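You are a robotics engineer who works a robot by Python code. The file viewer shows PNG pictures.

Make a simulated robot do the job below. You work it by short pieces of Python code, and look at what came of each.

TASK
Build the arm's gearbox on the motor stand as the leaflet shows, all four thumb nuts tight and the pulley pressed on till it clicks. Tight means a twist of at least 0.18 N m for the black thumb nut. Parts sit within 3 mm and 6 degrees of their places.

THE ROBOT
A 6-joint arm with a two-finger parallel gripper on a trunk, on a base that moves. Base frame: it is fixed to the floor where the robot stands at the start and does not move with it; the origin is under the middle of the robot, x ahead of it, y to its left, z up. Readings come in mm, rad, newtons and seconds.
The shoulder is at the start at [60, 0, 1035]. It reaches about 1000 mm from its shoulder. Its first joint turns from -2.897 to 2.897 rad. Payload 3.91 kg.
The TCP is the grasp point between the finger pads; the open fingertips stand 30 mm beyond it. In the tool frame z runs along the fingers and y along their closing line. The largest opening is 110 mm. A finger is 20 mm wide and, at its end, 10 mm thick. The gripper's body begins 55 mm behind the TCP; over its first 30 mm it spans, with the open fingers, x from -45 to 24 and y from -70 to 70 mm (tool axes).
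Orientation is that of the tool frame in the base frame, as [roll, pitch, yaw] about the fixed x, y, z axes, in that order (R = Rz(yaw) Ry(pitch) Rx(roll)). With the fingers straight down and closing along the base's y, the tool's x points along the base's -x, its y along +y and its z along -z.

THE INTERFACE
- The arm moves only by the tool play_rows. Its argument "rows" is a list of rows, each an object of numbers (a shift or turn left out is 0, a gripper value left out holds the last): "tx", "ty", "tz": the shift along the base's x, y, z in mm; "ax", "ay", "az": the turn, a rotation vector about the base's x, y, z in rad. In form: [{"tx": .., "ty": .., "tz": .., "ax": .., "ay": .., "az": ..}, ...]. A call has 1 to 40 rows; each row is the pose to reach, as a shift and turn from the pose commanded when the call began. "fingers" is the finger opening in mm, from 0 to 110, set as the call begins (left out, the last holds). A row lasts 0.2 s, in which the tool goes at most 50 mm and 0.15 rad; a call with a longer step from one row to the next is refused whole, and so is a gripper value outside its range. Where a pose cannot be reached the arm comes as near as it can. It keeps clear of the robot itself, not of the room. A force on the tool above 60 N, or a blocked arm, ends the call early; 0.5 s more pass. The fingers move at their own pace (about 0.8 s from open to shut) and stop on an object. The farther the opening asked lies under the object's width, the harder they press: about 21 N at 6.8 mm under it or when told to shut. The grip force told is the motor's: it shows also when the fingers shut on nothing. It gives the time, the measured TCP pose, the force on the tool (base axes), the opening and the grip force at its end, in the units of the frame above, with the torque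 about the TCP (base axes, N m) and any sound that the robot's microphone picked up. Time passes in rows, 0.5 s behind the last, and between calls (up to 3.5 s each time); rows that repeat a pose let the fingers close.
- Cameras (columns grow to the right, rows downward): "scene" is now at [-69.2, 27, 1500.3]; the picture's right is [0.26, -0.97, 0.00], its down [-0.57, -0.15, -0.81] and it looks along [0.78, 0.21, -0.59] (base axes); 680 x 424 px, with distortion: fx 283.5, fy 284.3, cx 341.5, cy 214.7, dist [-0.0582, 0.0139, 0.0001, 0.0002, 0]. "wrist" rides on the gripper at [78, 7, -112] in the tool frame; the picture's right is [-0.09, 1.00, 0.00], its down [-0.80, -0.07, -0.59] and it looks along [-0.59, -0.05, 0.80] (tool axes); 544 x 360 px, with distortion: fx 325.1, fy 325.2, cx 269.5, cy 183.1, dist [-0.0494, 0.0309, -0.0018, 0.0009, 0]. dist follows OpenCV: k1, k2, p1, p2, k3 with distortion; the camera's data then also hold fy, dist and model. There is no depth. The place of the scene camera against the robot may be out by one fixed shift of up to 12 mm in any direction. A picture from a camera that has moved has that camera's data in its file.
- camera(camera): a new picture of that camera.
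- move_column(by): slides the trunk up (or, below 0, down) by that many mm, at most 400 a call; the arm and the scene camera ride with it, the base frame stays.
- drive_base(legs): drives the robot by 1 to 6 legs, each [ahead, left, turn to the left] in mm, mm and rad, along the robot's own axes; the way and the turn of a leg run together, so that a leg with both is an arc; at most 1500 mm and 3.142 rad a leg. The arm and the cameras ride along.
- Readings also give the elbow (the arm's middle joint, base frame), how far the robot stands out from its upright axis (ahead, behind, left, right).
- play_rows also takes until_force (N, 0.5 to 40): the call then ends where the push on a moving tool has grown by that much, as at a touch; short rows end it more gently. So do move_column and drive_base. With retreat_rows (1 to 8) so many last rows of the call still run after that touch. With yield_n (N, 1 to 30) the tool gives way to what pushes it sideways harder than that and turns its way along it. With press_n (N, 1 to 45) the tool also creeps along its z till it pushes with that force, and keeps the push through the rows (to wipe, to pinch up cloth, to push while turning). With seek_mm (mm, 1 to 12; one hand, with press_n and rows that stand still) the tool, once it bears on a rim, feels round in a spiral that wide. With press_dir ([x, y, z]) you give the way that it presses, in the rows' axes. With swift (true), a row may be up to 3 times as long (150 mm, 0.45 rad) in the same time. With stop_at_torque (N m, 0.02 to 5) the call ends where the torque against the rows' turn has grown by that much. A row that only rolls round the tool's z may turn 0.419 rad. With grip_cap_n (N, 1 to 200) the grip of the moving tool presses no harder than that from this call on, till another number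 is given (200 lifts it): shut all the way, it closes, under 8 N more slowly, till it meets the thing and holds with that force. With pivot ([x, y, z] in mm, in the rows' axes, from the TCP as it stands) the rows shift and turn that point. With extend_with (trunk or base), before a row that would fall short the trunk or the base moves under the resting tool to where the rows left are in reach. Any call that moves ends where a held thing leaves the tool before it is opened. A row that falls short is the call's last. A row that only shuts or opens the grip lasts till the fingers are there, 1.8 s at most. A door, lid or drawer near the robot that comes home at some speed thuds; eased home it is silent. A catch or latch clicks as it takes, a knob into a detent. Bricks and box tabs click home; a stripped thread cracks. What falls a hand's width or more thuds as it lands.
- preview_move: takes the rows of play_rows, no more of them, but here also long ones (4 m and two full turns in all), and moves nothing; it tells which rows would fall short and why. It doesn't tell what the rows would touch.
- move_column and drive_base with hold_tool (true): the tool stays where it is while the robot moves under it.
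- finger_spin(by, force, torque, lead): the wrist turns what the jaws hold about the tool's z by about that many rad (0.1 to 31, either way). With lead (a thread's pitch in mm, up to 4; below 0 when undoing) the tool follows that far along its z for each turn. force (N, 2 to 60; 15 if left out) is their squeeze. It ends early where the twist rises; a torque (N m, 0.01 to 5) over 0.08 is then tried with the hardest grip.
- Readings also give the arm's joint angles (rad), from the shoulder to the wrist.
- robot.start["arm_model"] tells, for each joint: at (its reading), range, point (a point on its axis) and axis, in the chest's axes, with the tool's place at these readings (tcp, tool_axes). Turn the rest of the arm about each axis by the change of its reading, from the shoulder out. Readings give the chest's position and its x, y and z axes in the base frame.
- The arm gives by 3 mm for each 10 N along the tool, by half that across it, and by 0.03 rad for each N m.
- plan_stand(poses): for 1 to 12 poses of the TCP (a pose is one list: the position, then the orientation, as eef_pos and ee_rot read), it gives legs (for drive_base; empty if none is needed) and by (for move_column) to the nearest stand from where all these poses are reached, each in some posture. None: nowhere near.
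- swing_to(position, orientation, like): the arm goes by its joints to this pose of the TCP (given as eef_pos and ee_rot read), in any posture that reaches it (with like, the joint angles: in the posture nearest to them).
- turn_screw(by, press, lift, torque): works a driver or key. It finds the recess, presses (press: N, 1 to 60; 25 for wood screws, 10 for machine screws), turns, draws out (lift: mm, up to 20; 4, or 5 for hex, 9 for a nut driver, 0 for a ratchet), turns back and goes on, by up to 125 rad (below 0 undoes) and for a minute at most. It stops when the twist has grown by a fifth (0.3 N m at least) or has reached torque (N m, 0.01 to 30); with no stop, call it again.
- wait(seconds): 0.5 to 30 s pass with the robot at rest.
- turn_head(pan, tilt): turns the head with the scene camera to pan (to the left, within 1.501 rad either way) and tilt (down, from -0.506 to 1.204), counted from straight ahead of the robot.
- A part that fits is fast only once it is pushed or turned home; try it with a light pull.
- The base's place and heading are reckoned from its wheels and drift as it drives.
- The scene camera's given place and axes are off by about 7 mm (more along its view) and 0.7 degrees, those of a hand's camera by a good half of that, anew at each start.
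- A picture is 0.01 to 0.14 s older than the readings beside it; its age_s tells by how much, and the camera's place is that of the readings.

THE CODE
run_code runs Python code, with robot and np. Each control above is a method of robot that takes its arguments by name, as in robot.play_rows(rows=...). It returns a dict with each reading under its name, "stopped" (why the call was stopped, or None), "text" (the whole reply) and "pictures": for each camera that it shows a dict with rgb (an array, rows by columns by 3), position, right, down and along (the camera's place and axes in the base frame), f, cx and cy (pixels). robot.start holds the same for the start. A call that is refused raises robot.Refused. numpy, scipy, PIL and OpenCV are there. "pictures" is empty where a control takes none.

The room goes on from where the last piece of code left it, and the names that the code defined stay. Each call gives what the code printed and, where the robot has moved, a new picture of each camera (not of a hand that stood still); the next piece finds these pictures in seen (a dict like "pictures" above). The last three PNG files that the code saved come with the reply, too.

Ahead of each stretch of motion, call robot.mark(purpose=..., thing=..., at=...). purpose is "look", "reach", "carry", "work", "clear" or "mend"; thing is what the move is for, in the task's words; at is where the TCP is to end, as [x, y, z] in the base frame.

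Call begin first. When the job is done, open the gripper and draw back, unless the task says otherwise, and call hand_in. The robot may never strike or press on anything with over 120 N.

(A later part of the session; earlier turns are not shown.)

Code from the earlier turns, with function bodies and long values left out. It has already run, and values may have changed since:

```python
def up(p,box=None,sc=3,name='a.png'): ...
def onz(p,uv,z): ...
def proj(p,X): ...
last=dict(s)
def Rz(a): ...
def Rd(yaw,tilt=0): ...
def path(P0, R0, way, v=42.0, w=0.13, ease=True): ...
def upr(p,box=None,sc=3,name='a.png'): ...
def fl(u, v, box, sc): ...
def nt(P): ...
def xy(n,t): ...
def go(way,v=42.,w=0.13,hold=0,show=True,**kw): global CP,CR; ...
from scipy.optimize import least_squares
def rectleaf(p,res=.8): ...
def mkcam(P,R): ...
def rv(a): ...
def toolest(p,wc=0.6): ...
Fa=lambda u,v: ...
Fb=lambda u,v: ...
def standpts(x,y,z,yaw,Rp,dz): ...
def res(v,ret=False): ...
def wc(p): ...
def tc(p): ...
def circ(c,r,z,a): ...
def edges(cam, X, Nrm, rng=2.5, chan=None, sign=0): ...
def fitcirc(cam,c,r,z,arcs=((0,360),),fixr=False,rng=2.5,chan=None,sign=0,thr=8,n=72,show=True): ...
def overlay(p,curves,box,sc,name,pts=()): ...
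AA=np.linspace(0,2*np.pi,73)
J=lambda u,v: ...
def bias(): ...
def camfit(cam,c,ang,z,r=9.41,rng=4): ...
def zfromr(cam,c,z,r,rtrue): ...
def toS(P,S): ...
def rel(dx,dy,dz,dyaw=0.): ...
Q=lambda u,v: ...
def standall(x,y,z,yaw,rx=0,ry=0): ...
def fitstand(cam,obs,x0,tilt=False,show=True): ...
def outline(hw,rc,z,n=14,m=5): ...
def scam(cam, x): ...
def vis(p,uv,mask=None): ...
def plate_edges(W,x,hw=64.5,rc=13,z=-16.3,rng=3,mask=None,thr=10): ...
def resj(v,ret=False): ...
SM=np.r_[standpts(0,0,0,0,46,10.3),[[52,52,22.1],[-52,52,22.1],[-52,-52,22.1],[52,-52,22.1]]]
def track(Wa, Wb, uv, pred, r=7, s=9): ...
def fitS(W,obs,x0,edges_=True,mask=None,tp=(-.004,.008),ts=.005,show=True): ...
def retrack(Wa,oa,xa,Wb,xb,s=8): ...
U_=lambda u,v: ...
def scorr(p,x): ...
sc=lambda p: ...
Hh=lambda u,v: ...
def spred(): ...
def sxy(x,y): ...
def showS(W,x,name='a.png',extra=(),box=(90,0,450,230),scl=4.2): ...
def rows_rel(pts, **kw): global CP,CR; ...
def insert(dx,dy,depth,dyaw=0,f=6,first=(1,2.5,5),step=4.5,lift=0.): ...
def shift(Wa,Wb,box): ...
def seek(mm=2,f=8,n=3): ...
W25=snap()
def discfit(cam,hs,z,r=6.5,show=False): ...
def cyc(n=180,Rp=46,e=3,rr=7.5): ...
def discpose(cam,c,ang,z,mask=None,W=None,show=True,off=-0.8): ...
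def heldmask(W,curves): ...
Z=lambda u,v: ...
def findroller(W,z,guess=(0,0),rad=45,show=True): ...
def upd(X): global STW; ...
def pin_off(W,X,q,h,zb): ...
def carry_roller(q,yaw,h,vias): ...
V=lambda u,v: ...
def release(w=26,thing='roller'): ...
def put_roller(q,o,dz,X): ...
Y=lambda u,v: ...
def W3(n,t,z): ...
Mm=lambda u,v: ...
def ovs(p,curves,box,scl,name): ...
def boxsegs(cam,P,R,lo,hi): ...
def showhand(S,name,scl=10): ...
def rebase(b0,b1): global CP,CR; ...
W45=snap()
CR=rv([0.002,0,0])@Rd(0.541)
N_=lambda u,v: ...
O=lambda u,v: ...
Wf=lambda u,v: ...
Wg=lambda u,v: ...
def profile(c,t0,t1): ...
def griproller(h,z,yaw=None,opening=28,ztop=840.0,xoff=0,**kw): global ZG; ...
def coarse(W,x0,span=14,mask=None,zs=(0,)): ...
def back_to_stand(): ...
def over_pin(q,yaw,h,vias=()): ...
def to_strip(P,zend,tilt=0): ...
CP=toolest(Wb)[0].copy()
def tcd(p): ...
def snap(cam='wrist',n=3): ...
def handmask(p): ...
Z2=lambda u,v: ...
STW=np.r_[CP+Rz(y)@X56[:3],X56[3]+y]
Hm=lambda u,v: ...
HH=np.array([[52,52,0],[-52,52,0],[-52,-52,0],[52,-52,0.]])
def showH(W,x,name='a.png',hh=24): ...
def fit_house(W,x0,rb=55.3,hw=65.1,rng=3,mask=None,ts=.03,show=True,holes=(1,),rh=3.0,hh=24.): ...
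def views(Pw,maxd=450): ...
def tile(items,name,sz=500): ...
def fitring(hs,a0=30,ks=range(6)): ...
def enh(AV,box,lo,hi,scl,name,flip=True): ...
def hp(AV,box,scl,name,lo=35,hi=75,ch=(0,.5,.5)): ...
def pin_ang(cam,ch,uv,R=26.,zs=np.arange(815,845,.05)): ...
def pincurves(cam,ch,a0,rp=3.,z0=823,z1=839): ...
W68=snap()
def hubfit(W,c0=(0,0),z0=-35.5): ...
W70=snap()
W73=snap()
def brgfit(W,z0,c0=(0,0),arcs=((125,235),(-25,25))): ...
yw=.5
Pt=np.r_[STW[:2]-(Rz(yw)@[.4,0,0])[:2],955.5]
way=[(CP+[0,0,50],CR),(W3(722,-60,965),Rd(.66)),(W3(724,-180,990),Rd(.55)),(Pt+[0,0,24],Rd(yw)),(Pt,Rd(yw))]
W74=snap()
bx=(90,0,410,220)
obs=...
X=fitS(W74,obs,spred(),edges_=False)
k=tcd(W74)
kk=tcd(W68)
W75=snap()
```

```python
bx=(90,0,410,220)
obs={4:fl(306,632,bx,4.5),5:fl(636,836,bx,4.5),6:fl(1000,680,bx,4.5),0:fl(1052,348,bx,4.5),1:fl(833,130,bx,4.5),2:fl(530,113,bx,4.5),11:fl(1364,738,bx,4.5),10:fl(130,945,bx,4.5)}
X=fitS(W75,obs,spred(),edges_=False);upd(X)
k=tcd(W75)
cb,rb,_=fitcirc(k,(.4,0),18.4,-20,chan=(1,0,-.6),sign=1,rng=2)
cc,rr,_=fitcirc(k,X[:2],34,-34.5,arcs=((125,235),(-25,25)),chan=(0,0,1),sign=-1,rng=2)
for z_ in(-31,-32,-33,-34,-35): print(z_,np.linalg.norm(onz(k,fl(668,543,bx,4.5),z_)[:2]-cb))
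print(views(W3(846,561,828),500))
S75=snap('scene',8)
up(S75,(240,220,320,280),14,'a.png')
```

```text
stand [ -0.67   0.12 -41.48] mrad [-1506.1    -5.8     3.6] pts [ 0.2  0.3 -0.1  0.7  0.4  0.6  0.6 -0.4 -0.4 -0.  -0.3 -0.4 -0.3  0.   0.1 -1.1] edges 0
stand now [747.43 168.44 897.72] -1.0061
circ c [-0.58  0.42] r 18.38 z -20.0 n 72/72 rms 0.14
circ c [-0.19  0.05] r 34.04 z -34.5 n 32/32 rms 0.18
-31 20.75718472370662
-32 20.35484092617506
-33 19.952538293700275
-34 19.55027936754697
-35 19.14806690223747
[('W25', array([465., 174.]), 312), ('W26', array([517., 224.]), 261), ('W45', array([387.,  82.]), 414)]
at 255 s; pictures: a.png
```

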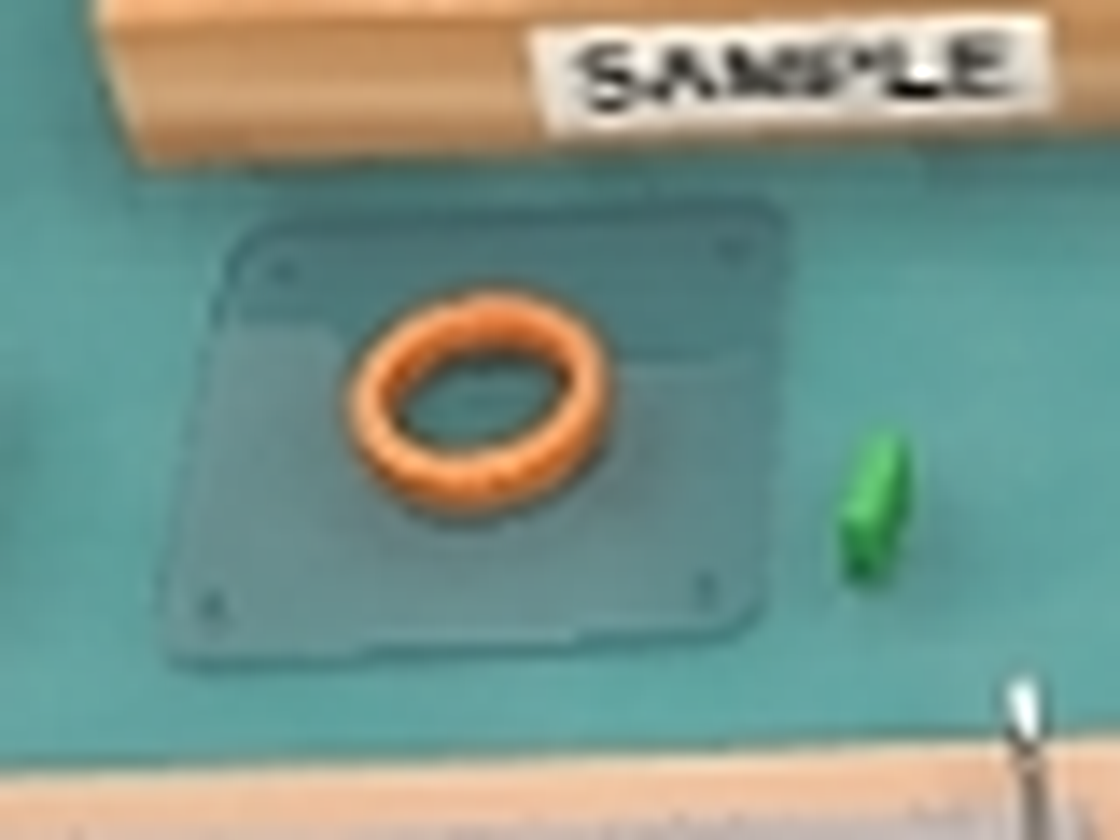

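```python
cs=sc(S75);bx=(240,220,320,280)
T_=lambda u,v:(bx[0]+(u+.5)/14-.5,bx[1]+(v+.5)/14-.5)
Hc=nt(onz(cs,np.array([T_(283,271),T_(735,249),T_(706,588),T_(211,606)]),825));print(Hc,Hc.mean(0))
d=Hc-Hc.mean(0);print(np.degrees(np.arctan2(d[:,1],d[:,0])),np.hypot(*d.T))
tile([(W25,(465,165),78),(W45,(387,82),75)],'a.png',700)
for z_ in(832,835,838):
    o=[]
    for Wk in(W25,W45):
        cc,rr,_=fitcirc(wc(Wk),xy(846,561),27.4,z_,chan=(1,-.3,-.7),sign=-1,rng=5,show=False);o.append((nt(cc),rr))
    print(z_,o)
```

```text
[[897.48 619.21]
 [900.12 514.45]
 [798.53 511.93]
 [797.79 617.62]] [848.48 565.81]
[  47.47  -44.84 -132.84  134.37] [72.48 72.83 73.47 72.49]
832 [(array([847.32, 555.11]), np.float64(27.706816784548888)), (array([845.02, 560.66]), np.float64(28.180680596362784))]
835 [(array([846.12, 552.29]), np.float64(27.318348221172254)), (array([843.87, 559.64]), np.float64(27.949558886055428))]
838 [(array([844.92, 549.46]), np.float64(26.929903071449335)), (array([842.71, 558.62]), np.float64(27.718273184829243))]
at 255 s; pictures: a.png
```

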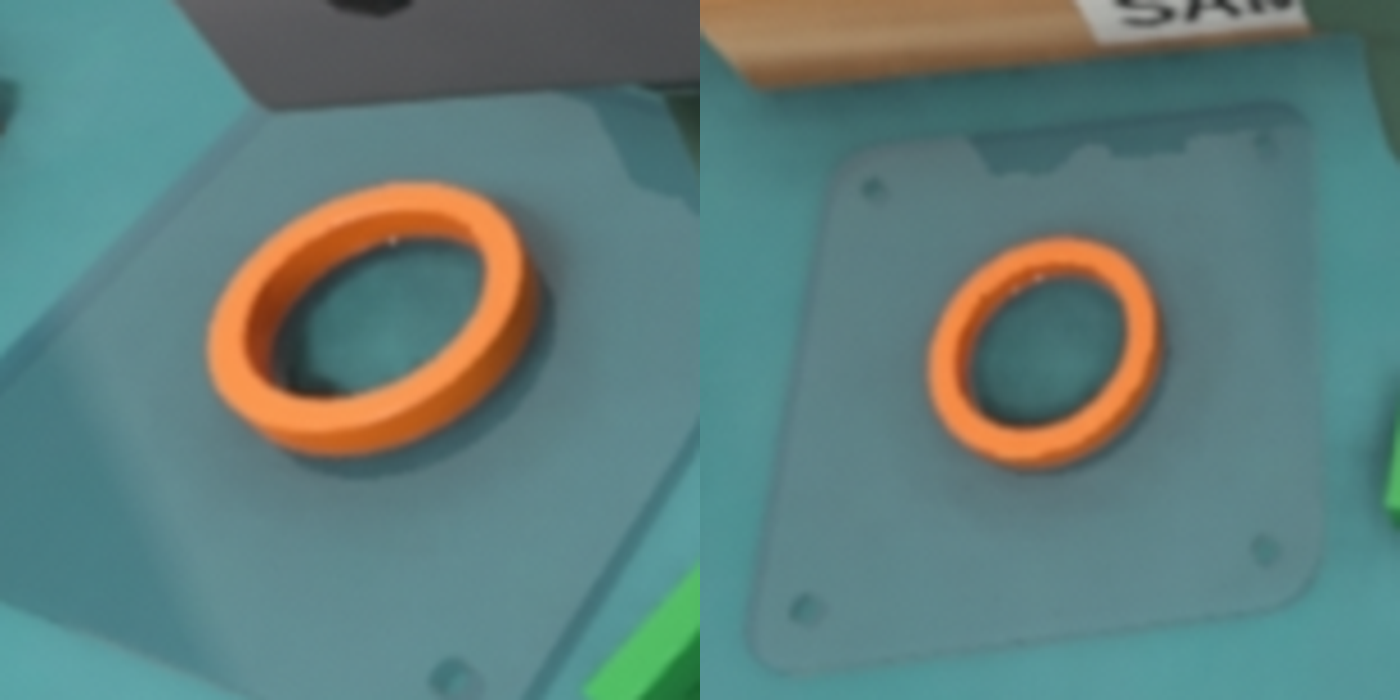

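```python
release(52,'bearing')
W76=snap();k=tcd(W76);fitcirc(k,(-.4,0),18.4,-20,chan=(1,0,-.6),sign=1,rng=2);fitcirc(k,(-.4,0),34,-34.5,arcs=((125,235),(-25,25)),chan=(0,0,1),sign=-1,rng=2)
upr(W76,(150,40,370,220),5,'b.png')
robot.mark(purpose='reach',thing='cover',at=W3(846,561,860).tolist())
way=[(CP+[0,0,36],CR),(W3(718,-150,995),Rd(.52)),(W3(730,200,1005),Rd(.55)),(W3(795,480,985),Rd(.56)),(W3(826,556,935),Rd(.565)),(W3(834,561,897),Rd(.565))]
go(way,fingers=68)
W77=snap(n=8);upr(W77,(90,0,450,230),4,'a.png')
```

```text
circ c [-0.45  0.35] r 18.42 z -20.0 n 72/72 rms 0.13
circ c [ 0.01 -0.12] r 34.13 z -34.5 n 31/32 rms 0.14
pos [418.4 913.6 895.1] yaw 0.560 z [    1.    -2. -1000.] F [-0.5, 0.7, 0.2] T [0.03, 0.01, -0.01] w 68.3 g 0.1 stop None
   > joints allow a turn about the tool's z of: [2.443, -3.491]
   meas-cmd [-1.21  0.25 -1.9 ] [-2. -1. -5.]
at 261 s; pictures: scene, wrist, b.png, a.png
```

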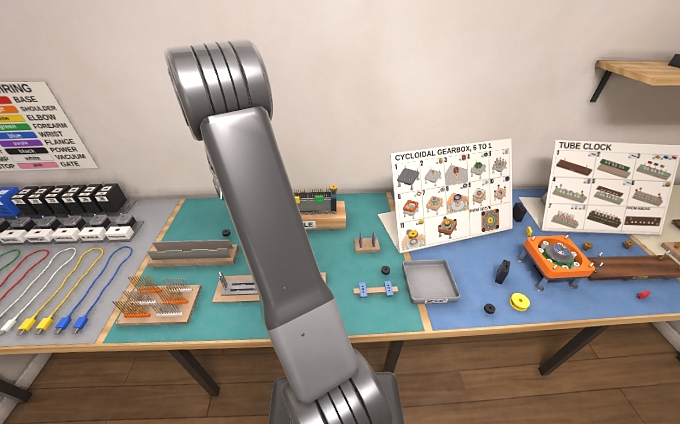

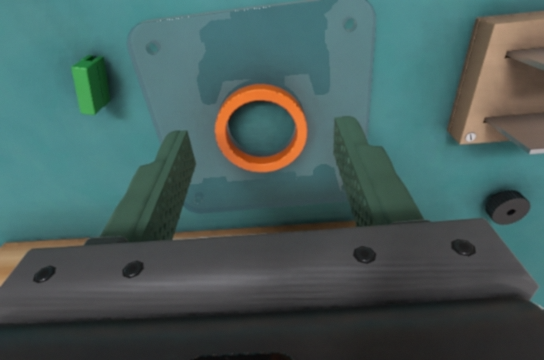

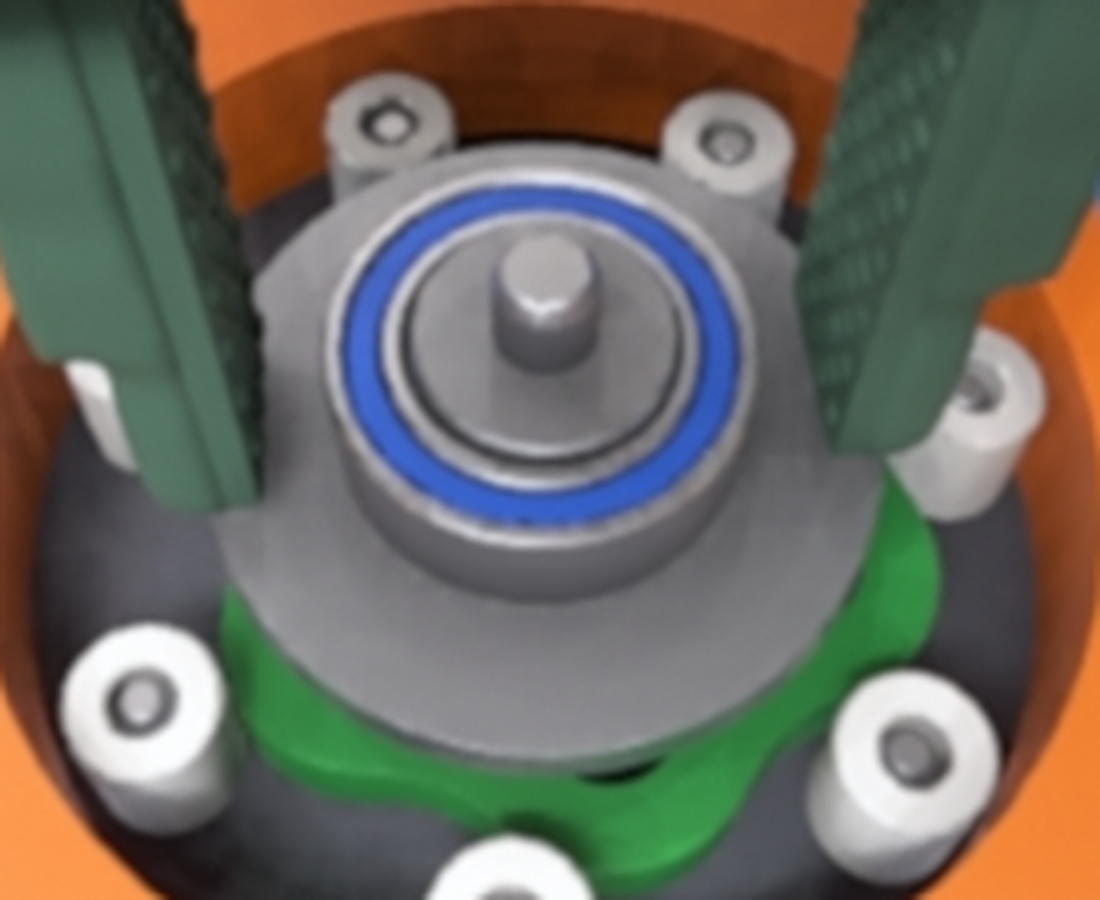

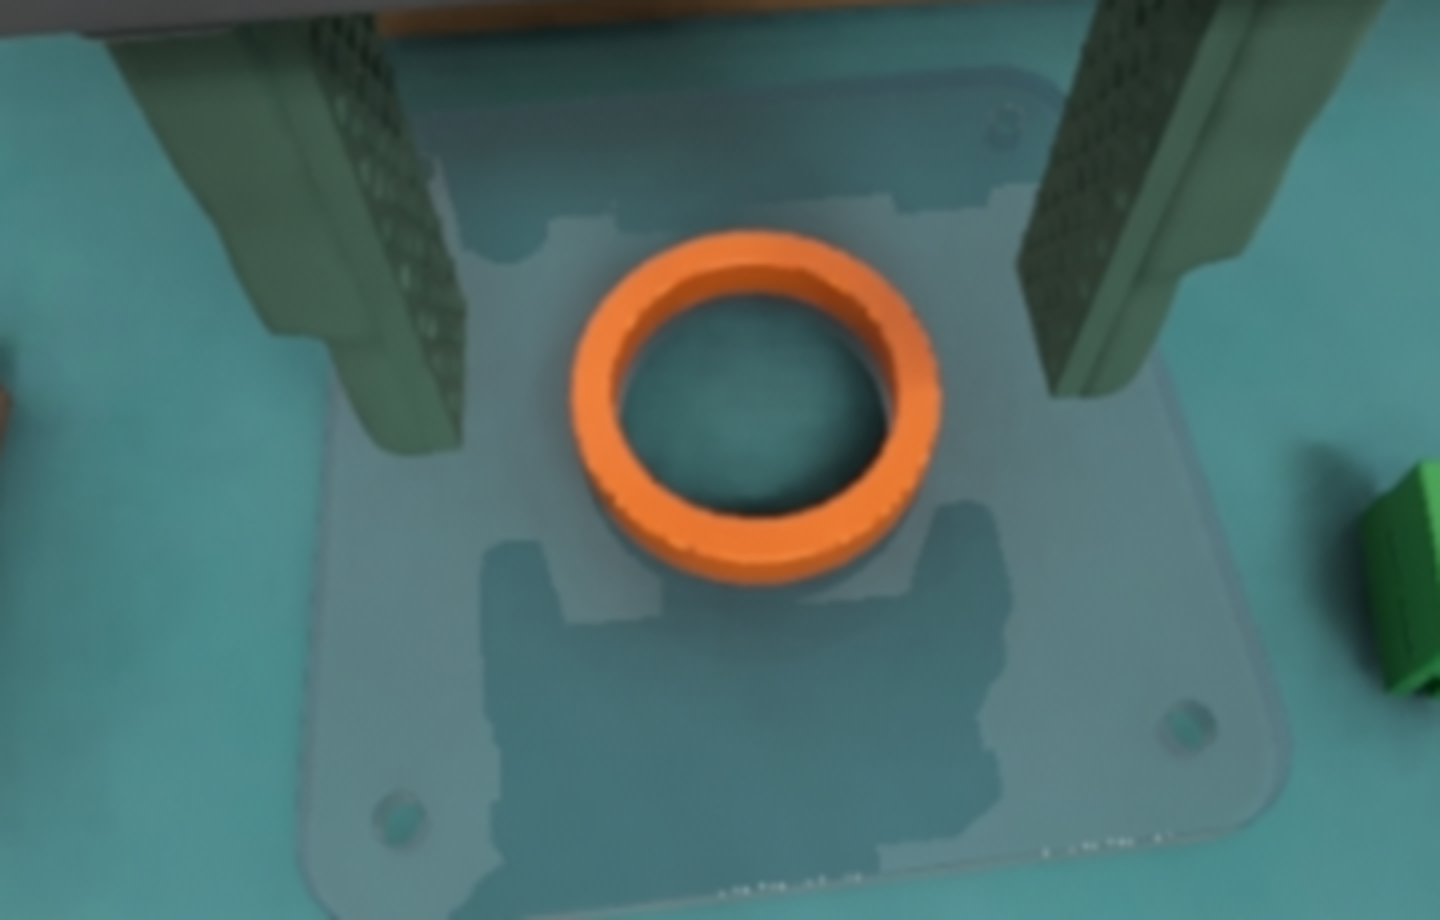

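```python
bx=(90,0,450,230);k=tcd(W77)
U=np.array([fl(402,819,bx,4),fl(1188,728,bx,4),fl(1005,128,bx,4)]);M_=np.array([[-52,52,0],[-52,-52,0],[52,-52,0.]])
so=least_squares(lambda y:(proj(scam(k,y),M_)-U).ravel(),[12,0,-70,0]);print(so.x,so.x[3]*1000,so.fun);XC=so.x
for z_ in(-58,-60,-62):
    cc,rr,_=fitcirc(k,(12,0),27,z_,arcs=((-90,90),),chan=(1,-.3,-.7),sign=-1,rng=5)
    c2,r2,_=fitcirc(k,cc,21,z_,arcs=((90,270),),chan=(1,-.3,-.7),sign=1,rng=3)
    c3,r3,_=fitcirc(k,cc,21,z_,arcs=((-40,40),),chan=(1,0,0),sign=1,rng=3)
    print([ (zb,np.linalg.norm(onz(k,fl(757,584,bx,4),zb)[:2]-cc).round(2),np.linalg.norm(onz(k,fl(757,293,bx,4),zb)[:2]-cc).round(2)) for zb in np.arange(z_-10,z_-6,1.)])
c=wc(W77)
for z_ in(833,835): print(nt(onz(c,(510,211),z_)))
```

```text
[ 12.04  -2.32 -71.96   0.02] 17.68059737073379 [-0.13 -0.17  0.31 -0.03 -0.23  0.28]
circ c [10.54 -1.91] r 26.54 z -58.0 n 36/36 rms 0.04
circ c [10.33 -1.83] r 20.27 z -58.0 n 36/36 rms 0.13
circ c [ 9.94 -2.  ] r 20.96 z -58.0 n 16/16 rms 0.20
[(np.float64(-68.0), np.float64(26.09), np.float64(21.36)), (np.float64(-67.0), np.float64(26.44), np.float64(20.74)), (np.float64(-66.0), np.float64(26.79), np.float64(20.12)), (np.float64(-65.0), np.float64(27.15), np.float64(19.5))]
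circ c [11.59 -2.05] r 26.85 z -60.0 n 36/36 rms 0.04
circ c [11.38 -1.97] r 20.51 z -60.0 n 36/36 rms 0.13
circ c [10.98 -2.14] r 21.21 z -60.0 n 16/16 rms 0.20
[(np.float64(-70.0), np.float64(26.44), np.float64(21.54)), (np.float64(-69.0), np.float64(26.8), np.float64(20.92)), (np.float64(-68.0), np.float64(27.15), np.float64(20.3)), (np.float64(-67.0), np.float64(27.5), np.float64(19.68))]
circ c [12.64 -2.2 ] r 27.17 z -62.0 n 36/36 rms 0.04
circ c [12.43 -2.12] r 20.75 z -62.0 n 36/36 rms 0.13
circ c [12.02 -2.29] r 21.46 z -62.0 n 16/16 rms 0.20
[(np.float64(-72.0), np.float64(26.8), np.float64(21.72)), (np.float64(-71.0), np.float64(27.15), np.float64(21.1)), (np.float64(-70.0), np.float64(27.5), np.float64(20.48)), (np.float64(-69.0), np.float64(27.85), np.float64(19.86))]
[921.32 732.61]
[919.4  730.75]
at 261 s; pictures: none, as the robot has not moved
```

```python
NUT3=xy(919.5,730)
go([rel(9.5,-1.5,-16),rel(11.7,-1.8,-37.2)],v=20,fingers=64)
W78=snap();k=tcd(W78)
def ringfit(W,z0,c0=(0,0)):
    k=tcd(W);cc,rr,_=fitcirc(k,c0,27,z0,arcs=((-45,45),),chan=(1,-.3,-.7),sign=-1,rng=4,fixr=True);c2,r2,_=fitcirc(k,cc,20.6,z0,arcs=((90,270),),chan=(1,-.3,-.7),sign=1,rng=3,fixr=True);return cc,c2
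ringfit(W78,-23.8)
upr(W78,(90,0,450,230),4,'a.png')
```

```text
pos [430.3 915.8 859.9] yaw 0.559 z [    0.    -6. -1000.] F [0.3, -1.0, -0.1] T [0.02, -0.01, 0.01] w 64.4 g 0.0 stop None
   > joints allow a turn about the tool's z of: [2.443, -3.491]
   meas-cmd [-0.15 -2.29  0.1 ] [-6. -0. -6.]
circ c [0.43 2.24] r 27.00 z -23.8 n 18/18 rms 0.03
circ c [0.   2.19] r 20.60 z -23.8 n 36/36 rms 0.13
at 262 s; pictures: scene, wrist, a.png
```

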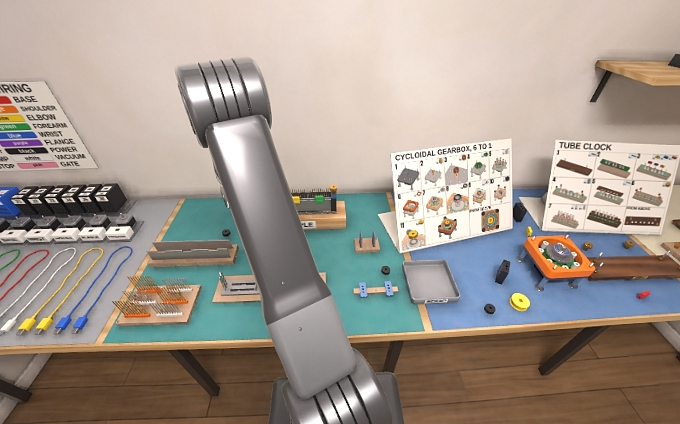

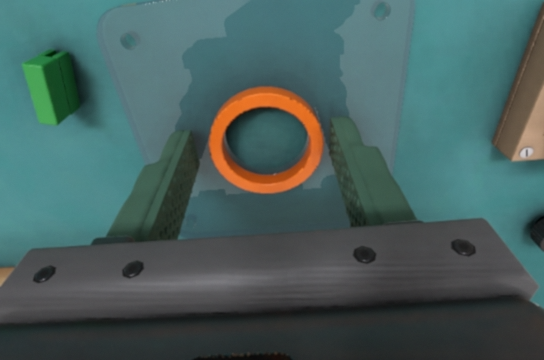

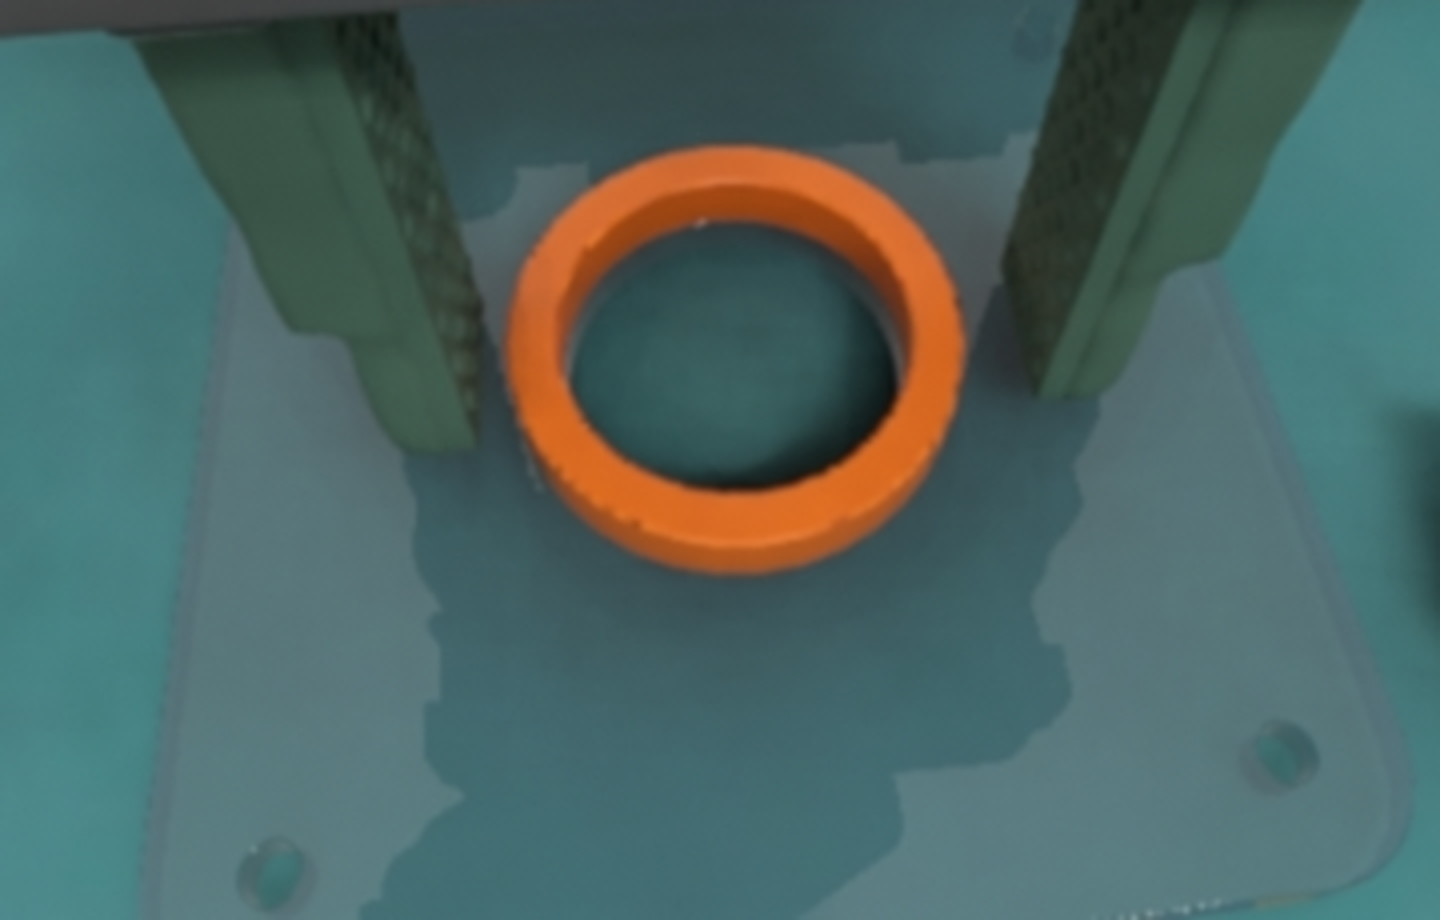

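```python
go([rel(0,0,0)],fingers=0)
W79=snap(n=8);ringfit(W79,-23.8)
upr(W79,(90,0,450,230),4,'a.png')
```

```text
pos [429.8 916.2 860.1] yaw 0.560 z [   -3.   -10. -1000.] F [0.9, -0.6, 0.6] T [-0.01, -0.02, -0.02] w 53.6 g 21.8 stop None
   > mean force: [-0.11, 0.15, 0.56]
   > joints allow a turn about the tool's z of: [2.443, -3.491]
   meas-cmd [-0.65 -1.89  0.3 ] [-10.   3.  -5.]
circ c [1.06 0.17] r 27.00 z -23.8 n 18/18 rms 0.04
circ c [0.52 0.17] r 20.60 z -23.8 n 36/36 rms 0.10
at 263 s; pictures: scene, wrist, a.png
```

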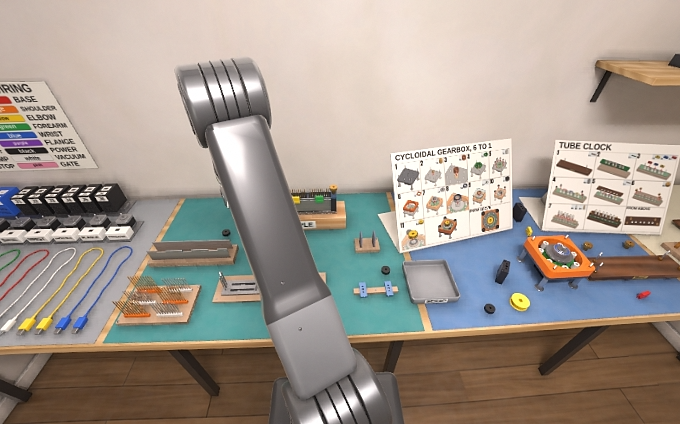

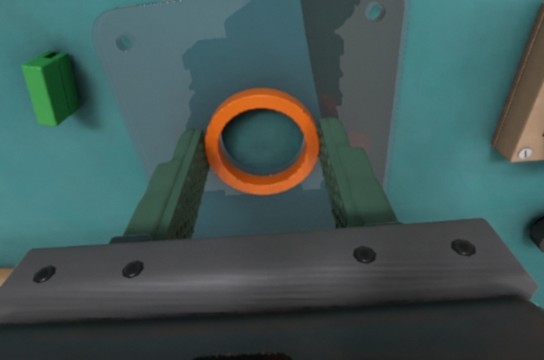

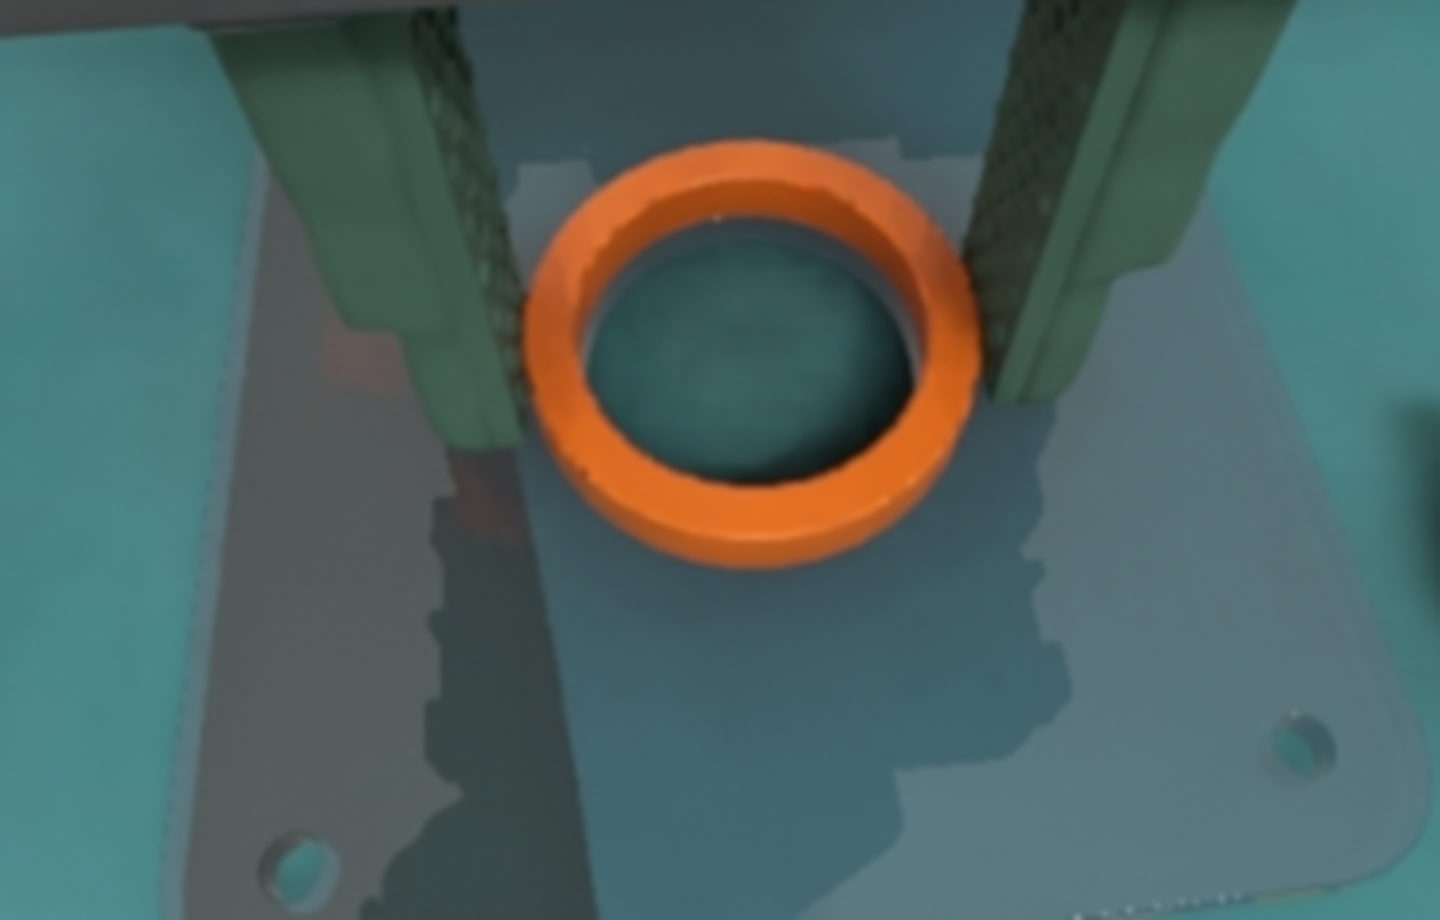

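```python
bx=(90,0,450,230);k=tcd(W79)
U=np.array([fl(299,872,bx,4),fl(1299,748,bx,4)]);M_=np.array([[-52,52,0],[-52,-52,0.]])
so=least_squares(lambda y:(proj(scam(k,y),M_)-U).ravel(),[1,0,-34.5,0]);print(so.x,so.x[3]*1000,so.fun);XC=so.x
yw=STW[3]+np.pi/2-XC[3]
Pt=np.r_[STW[:2]-(Rz(yw)@[.85,.17,0])[:2],960.5];print(yw,Pt)
robot.mark(purpose='carry',thing='cover',at=(Pt-[0,0,18]).tolist())
way=[(CP+[0,0,55],CR),(W3(815,520,975),Rd(.56)),(W3(730,230,1005),Rd(.56)),(W3(720,-120,1005),Rd(.55)),(Pt+[0,0,28],Rd(yw)),(Pt,Rd(yw))]
ps=path(CP,CR,way);print(len(ps),[(*np.round(nt(p)).astype(int).tolist(),round(p[2])) for p,_ in ps])
go(way)
W80=snap(n=8);upr(W80,(90,0,450,230),4,'a.png')
```

```text
[  0.74   0.16 -34.51   0.02] 22.607127945848013 [0. 0. 0. 0.]
0.5396145520488373 [746.86 168.01 960.5 ]
27 [(846, 559, 879), (846, 559, 914), (836, 548, 948), (818, 524, 973), (804, 499, 981), (791, 470, 987), (780, 437, 992), (769, 401, 996), (759, 364, 1000), (750, 325, 1002), (741, 287, 1004), (734, 250, 1005), (727, 215, 1005), (722, 179, 1005), (719, 144, 1005), (717, 108, 1005), (716, 71, 1005), (717, 34, 1005), (717, -2, 1005), (718, -39, 1005), (719, -76, 1005), (720, -112, 1005), (721, -153, 1004), (723, -200, 1001), (725, -236, 995), (725, -246, 982), (725, -246, 960)]
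pos [748.6 168.  961.1] yaw 0.538 z [    1.    -2. -1000.] F [0.3, 0.9, -1.7] T [0.02, -0.02, 0.0] w 53.6 g 20.8 stop None
   > joints allow a turn about the tool's z of: [3.84, -1.92]
   meas-cmd [ 1.74 -0.01  0.6 ] [-2. -1. -2.]
at 270 s; pictures: scene, wrist, a.png
```

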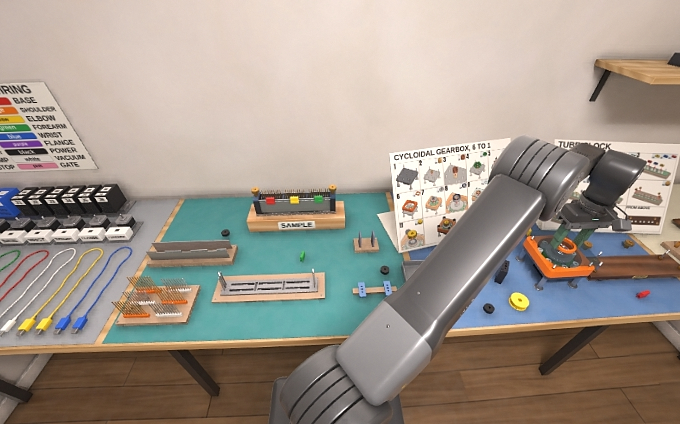

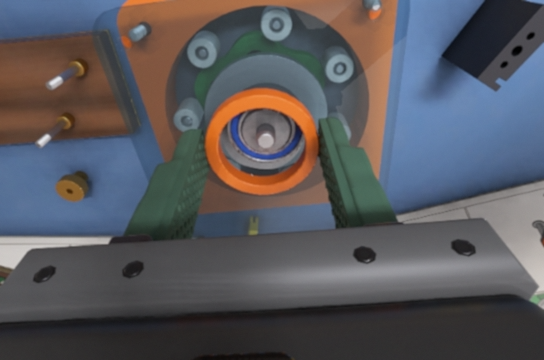

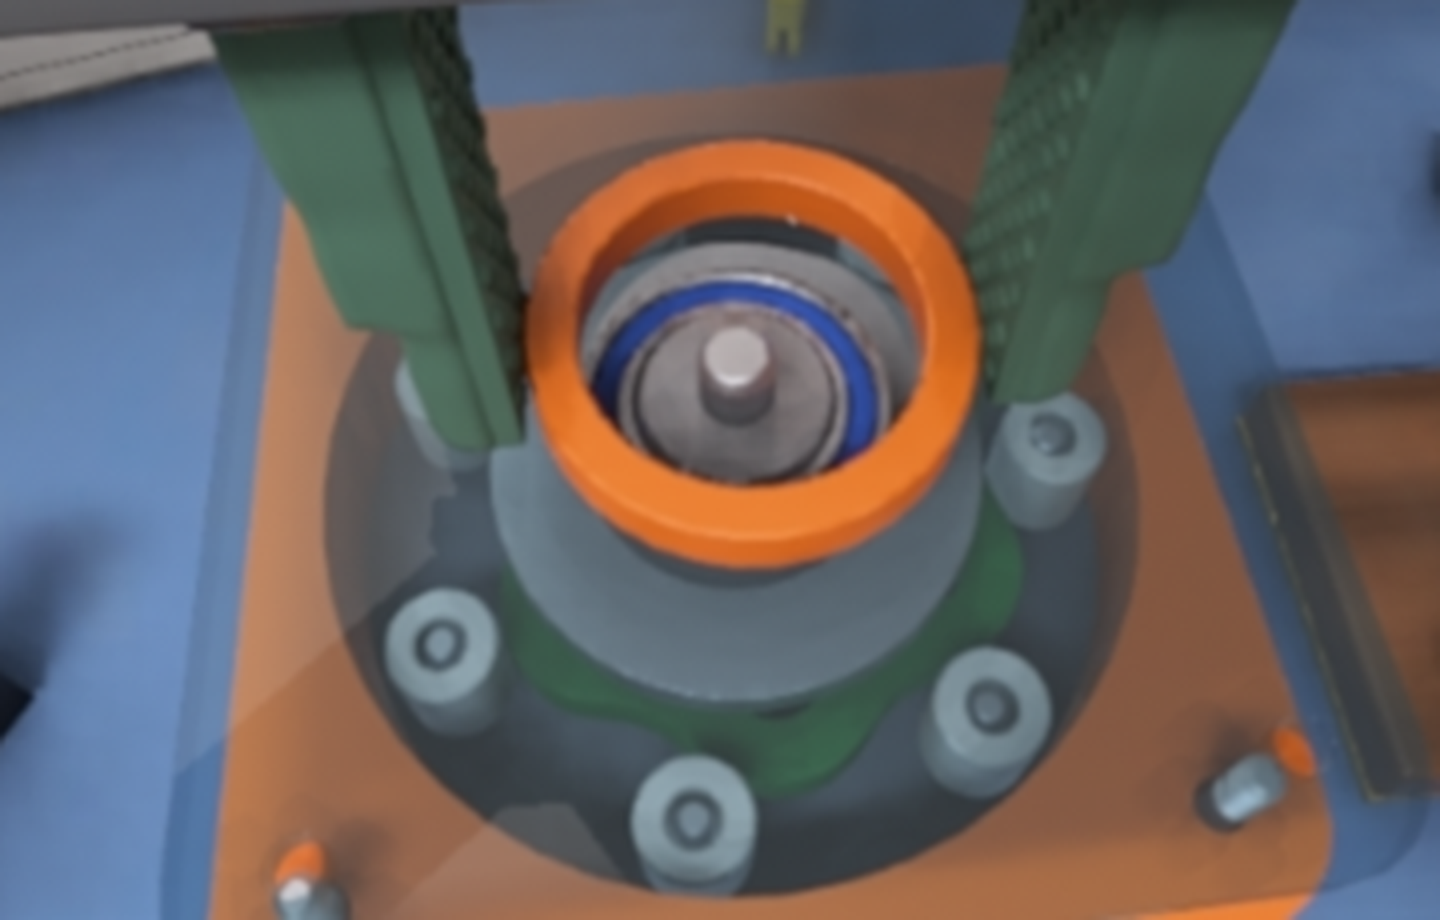

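```python
bx=(90,0,450,230);k=tcd(W80)
obs={4:fl(440,645,bx,4),5:fl(693,818,bx,4),6:fl(992,706,bx,4),0:fl(1052,436,bx,4),10:fl(294,891,bx,4),11:fl(1265,772,bx,4)}
X=fitS(W80,obs,spred(),edges_=False)
cc,rr,_=fitcirc(k,X[:2],3.9,X[2]+33.3,chan=(1,1,1),sign=-1,rng=2)
cb,rb,_=fitcirc(k,X[:2],18.4,X[2]+21.5,arcs=((-90,70),),chan=(1,0,-.6),sign=1,rng=2)
cb,rb,_=fitcirc(k,X[:2],55.3,X[2]+7.9,arcs=((100,260),(-20,25)),chan=(1,0,-1),sign=1,rng=3)
ringfit(W80,-23.8)
U=np.array([fl(301,863,bx,4),fl(1295,751,bx,4)]);
so=least_squares(lambda y:(proj(scam(k,y),M_)-U).ravel(),[1,0,-34.5,0]);print(so.x,so.x[3]*1000,so.fun)
print('dyaw',X[3]+np.pi/2-XC[3])
upr(W80,(340,0,410,40),14,'a.png');upr(W80,(105,15,175,55),14,'b.png')
```

```text
stand [ -0.53   1.93 -63.19] mrad [-1551.1    -8.6    15.4] pts [-0.2  0.6 -0.2  0.2  0.4  0.1  0.4 -0.2  0.1 -0.3 -0.2 -0.1] edges 0
circ c [-0.35  2.07] r 3.87 z -29.9 n 72/72 rms 0.12
circ c [-0.8   2.49] r 18.70 z -41.7 n 32/32 rms 0.09
circ c [-0.28  2.65] r 55.59 z -55.3 n 32/41 rms 0.06
circ c [1.   0.11] r 27.00 z -23.8 n 18/18 rms 0.03
circ c [0.53 0.28] r 20.60 z -23.8 n 35/36 rms 0.14
[  1.2   -0.24 -35.44   0.01] 12.496523041864165 [ 0. -0.  0. -0.]
dyaw -0.0029365793421392526
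at 270 s; pictures: a.png, b.png
```

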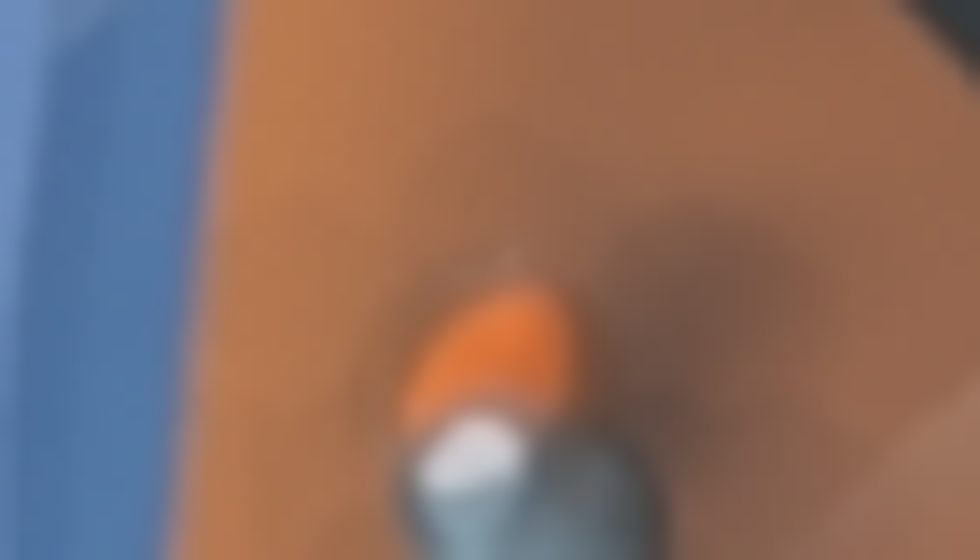

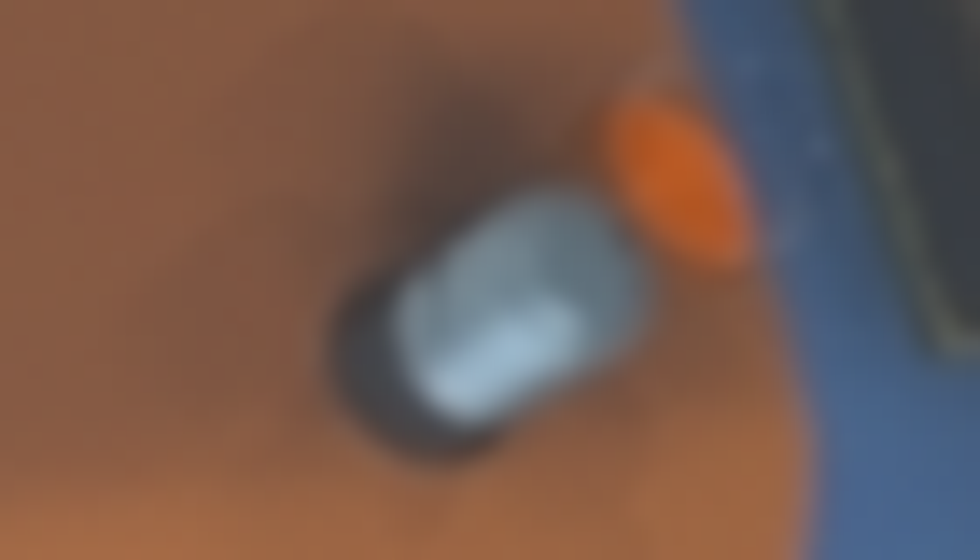

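```python
r=insert(-0.9,1.45,22,dyaw=-.002,f=6,first=(1.5,3,4.5,6,8),step=3)
W81=snap(n=6);upr(W81,(90,0,450,230),4,'a.png')
```

```text
pos [746.1 169.1 956.5] yaw 0.536 z [   -1.    -2. -1000.] F [-1.6, -1.6, -1.5] T [-0.02, 0.06, -0.06] w 53.5 g 20.9 stop stopped in row 9: the force on the tool changed by as much as was asked; the commanded pose now lies on the row's line, as far along as the tool got
   > joints allow a turn about the tool's z of: [3.84, -1.92]
   > stopped in row 9: the force on the tool changed by as much as was asked; the commanded pose now lies on the row's line, as far along as the tool got
down 4.0 of 22.0
at 272 s; pictures: scene, wrist, a.png
```

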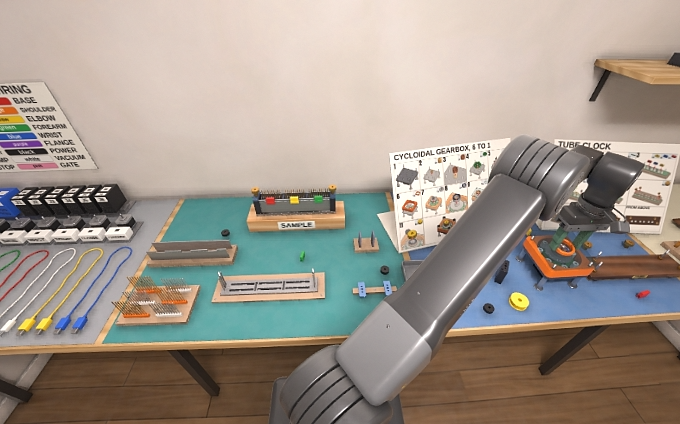

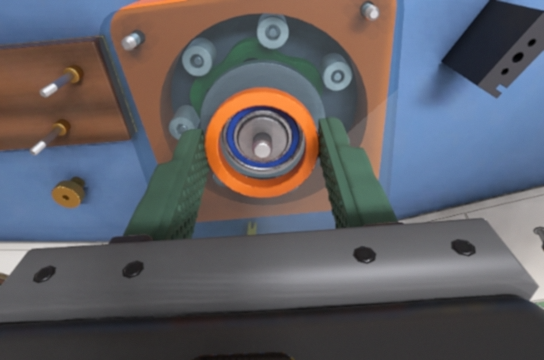

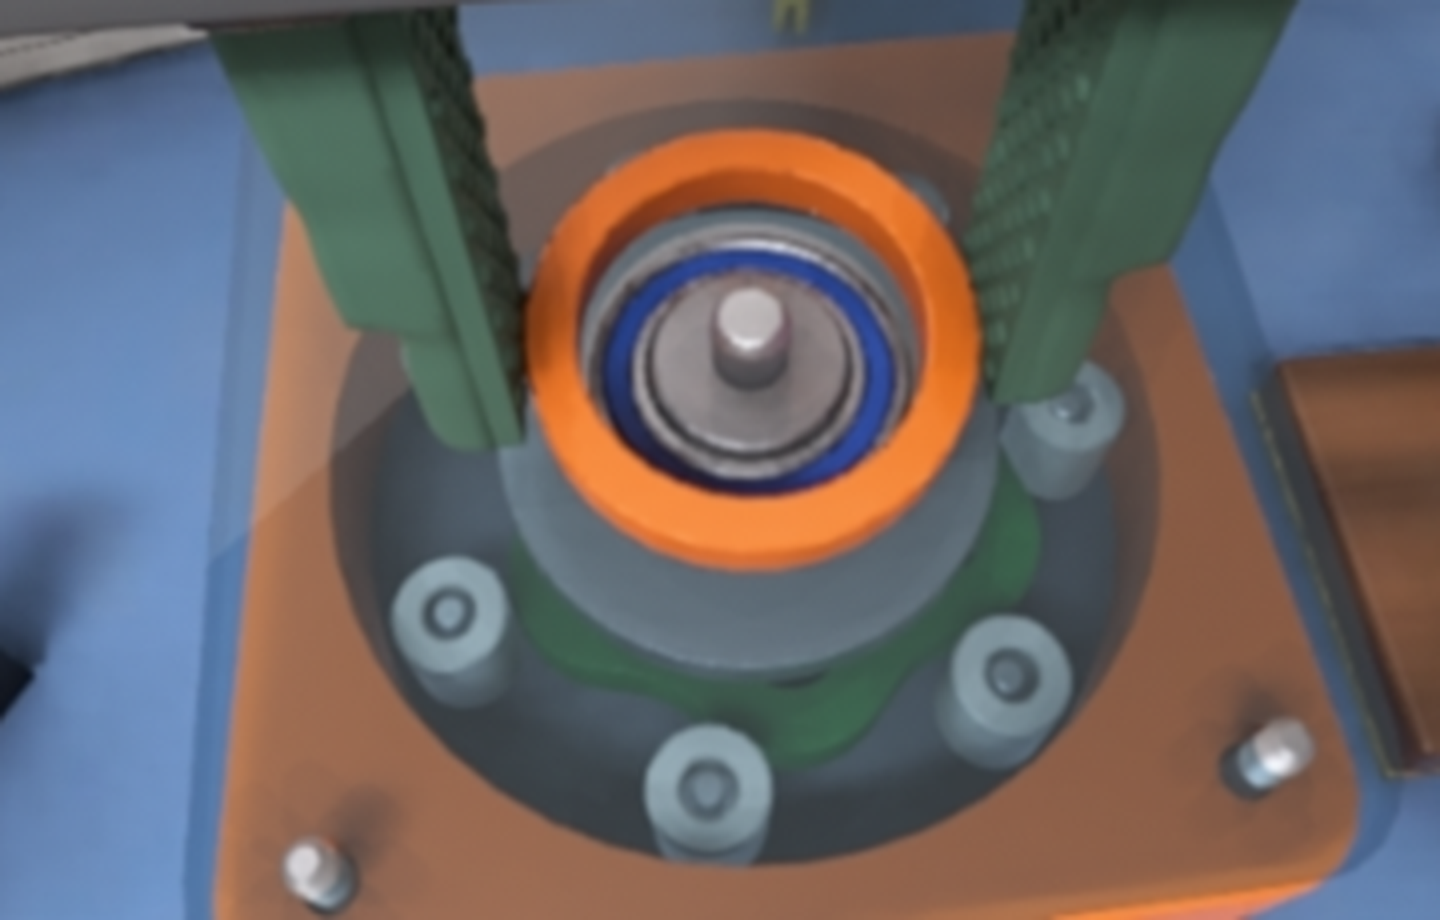

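```python
bx=(90,0,450,230);k=tcd(W81)
obs={4:fl(450,611,bx,4),5:fl(708,789,bx,4),6:fl(1012,676,bx,4),10:fl(303,861,bx,4),11:fl(1290,739,bx,4)}
X=fitS(W81,obs,spred(),edges_=False)
cc,rr,_=fitcirc(k,X[:2],3.9,X[2]+33.3,chan=(1,1,1),sign=-1,rng=2)
cb,rb,_=fitcirc(k,X[:2],18.4,X[2]+21.5,arcs=((-90,90),),chan=(1,0,-.6),sign=1,rng=2)
cb,rb,_=fitcirc(k,X[:2],55.3,X[2]+7.9,arcs=((100,260),(-20,25)),chan=(1,0,-1),sign=1,rng=3)
def fit_ring(W,x0,show=True):
    k=tcd(W);x=np.array(x0,float)  # x,y,z(top),yaw,rx,ry
    a1=np.radians(np.arange(-55,56,5.));a2=np.radians(np.arange(105,256,5.));a3=np.radians(np.arange(-60,61,5.));a4=np.radians(np.arange(125,236,5.))
    N_=lambda a:np.c_[np.cos(a),np.sin(a),0*a]
    P=np.r_[circ([0,0],27,0,a1),circ([0,0],20.5,0,a2),circ([0,0],20.5,-9,a3),circ([0,0],27,-9,a4)];N=np.r_[N_(a1),-N_(a2),-N_(a3),N_(a4)]
    g=np.r_[0*a1,0*a2+1,0*a3+2,0*a4+3]
    for it in range(3):
        e,n,m=edges(scam(k,x),P,N,4 if it==0 else 2,chan=(1,-.3,-.7),sign=-1);ok=m>8
        f=lambda y:np.r_[((proj(scam(k,np.r_[y[:3],x[3],y[3:]]),P[ok])-e[ok])*n[ok]).sum(1)/.3]
        so=least_squares(f,np.r_[x[:3],x[4:]],loss='soft_l1');x=np.r_[so.x[:3],x[3],so.x[3:]]
    if show: print('ring',x[:3],np.round(x[3:]*1000),[round(float(np.median(so.fun[g[ok]==i]))*.3,2) for i in range(4)])
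    return x
R0=fit_ring(W80,[.8,.17,-23.6,.022,0,0]);R1=fit_ring(W81,[.8,.17,-23.6,.022,0,-.12])
print(last['text'])
c=scam(k,R1);P_,_=outline(65,14,-9)
overlay(W81,[proj(c,np.r_[P_,P_[:1]])]+[proj(c,circ(h_,3,z_,AA)) for h_ in HH for z_ in(-9,-13)],(90,0,450,230),4,'a.png',pts=proj(scam(k,X),SM))
S81=snap('scene',8);up(S81,(510,215,610,295),12,'b.png')
```

```text
stand [  1.74   0.01 -58.33] mrad [-1550.1    -5.8     8.6] pts [ 0.1 -0.4  0.   0.2  1.1  0.1 -0.1  0.1 -0.4 -0.2] edges 0
circ c [2.06 0.19] r 3.91 z -25.0 n 72/72 rms 0.17
circ c [1.44 0.43] r 18.47 z -36.8 n 36/36 rms 0.12
circ c [2.24 0.61] r 55.79 z -50.4 n 32/41 rms 0.05
ring [  1.53   0.05 -25.32] [ 22.  -1. -65.] [0.65, 0.06, 0.51, 0.13]
ring [  0.69   0.08 -24.5 ] [  22.    1. -178.] [0.65, 0.07, 0.59, 0.0]
time: 272.1
eef_pos: [746.1, 169.1, 956.5]
ee_rot: [-3.14, -0.002, -2.606]
wrist_force: [-1.6, -1.6, -1.5]
torque: [-0.02, 0.06, -0.06]
width: 53.5
finger_force: 20.9
joint angles: [0.958, 1.143, 0.0, 0.559, -0.003, 1.438, -0.942]
elbow: [447.9, 369.6, 1258.2]
joints allow a turn about the tool's z of: [3.84, -1.92]
trunk travel left (down, up): [-450.0, 90.0]
robot x, y, heading: [52.8, 483.7, 0.551]
stands out: [525.0, 280.0, 280.0, 687.0]
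chest position: [59.4, 481.5, 1035.5]
chest axes: [[0.8518, 0.5238, -0.0008], [-0.5238, 0.8518, 0.0025], [0.002, -0.0017, 1.0]]
head pan, tilt: [-0.051, 0.719]
stopped in row 9: the force on the tool changed by as much as was asked; the commanded pose now lies on the row's line, as far along as the tool got
at 272 s; pictures: a.png, b.png
```

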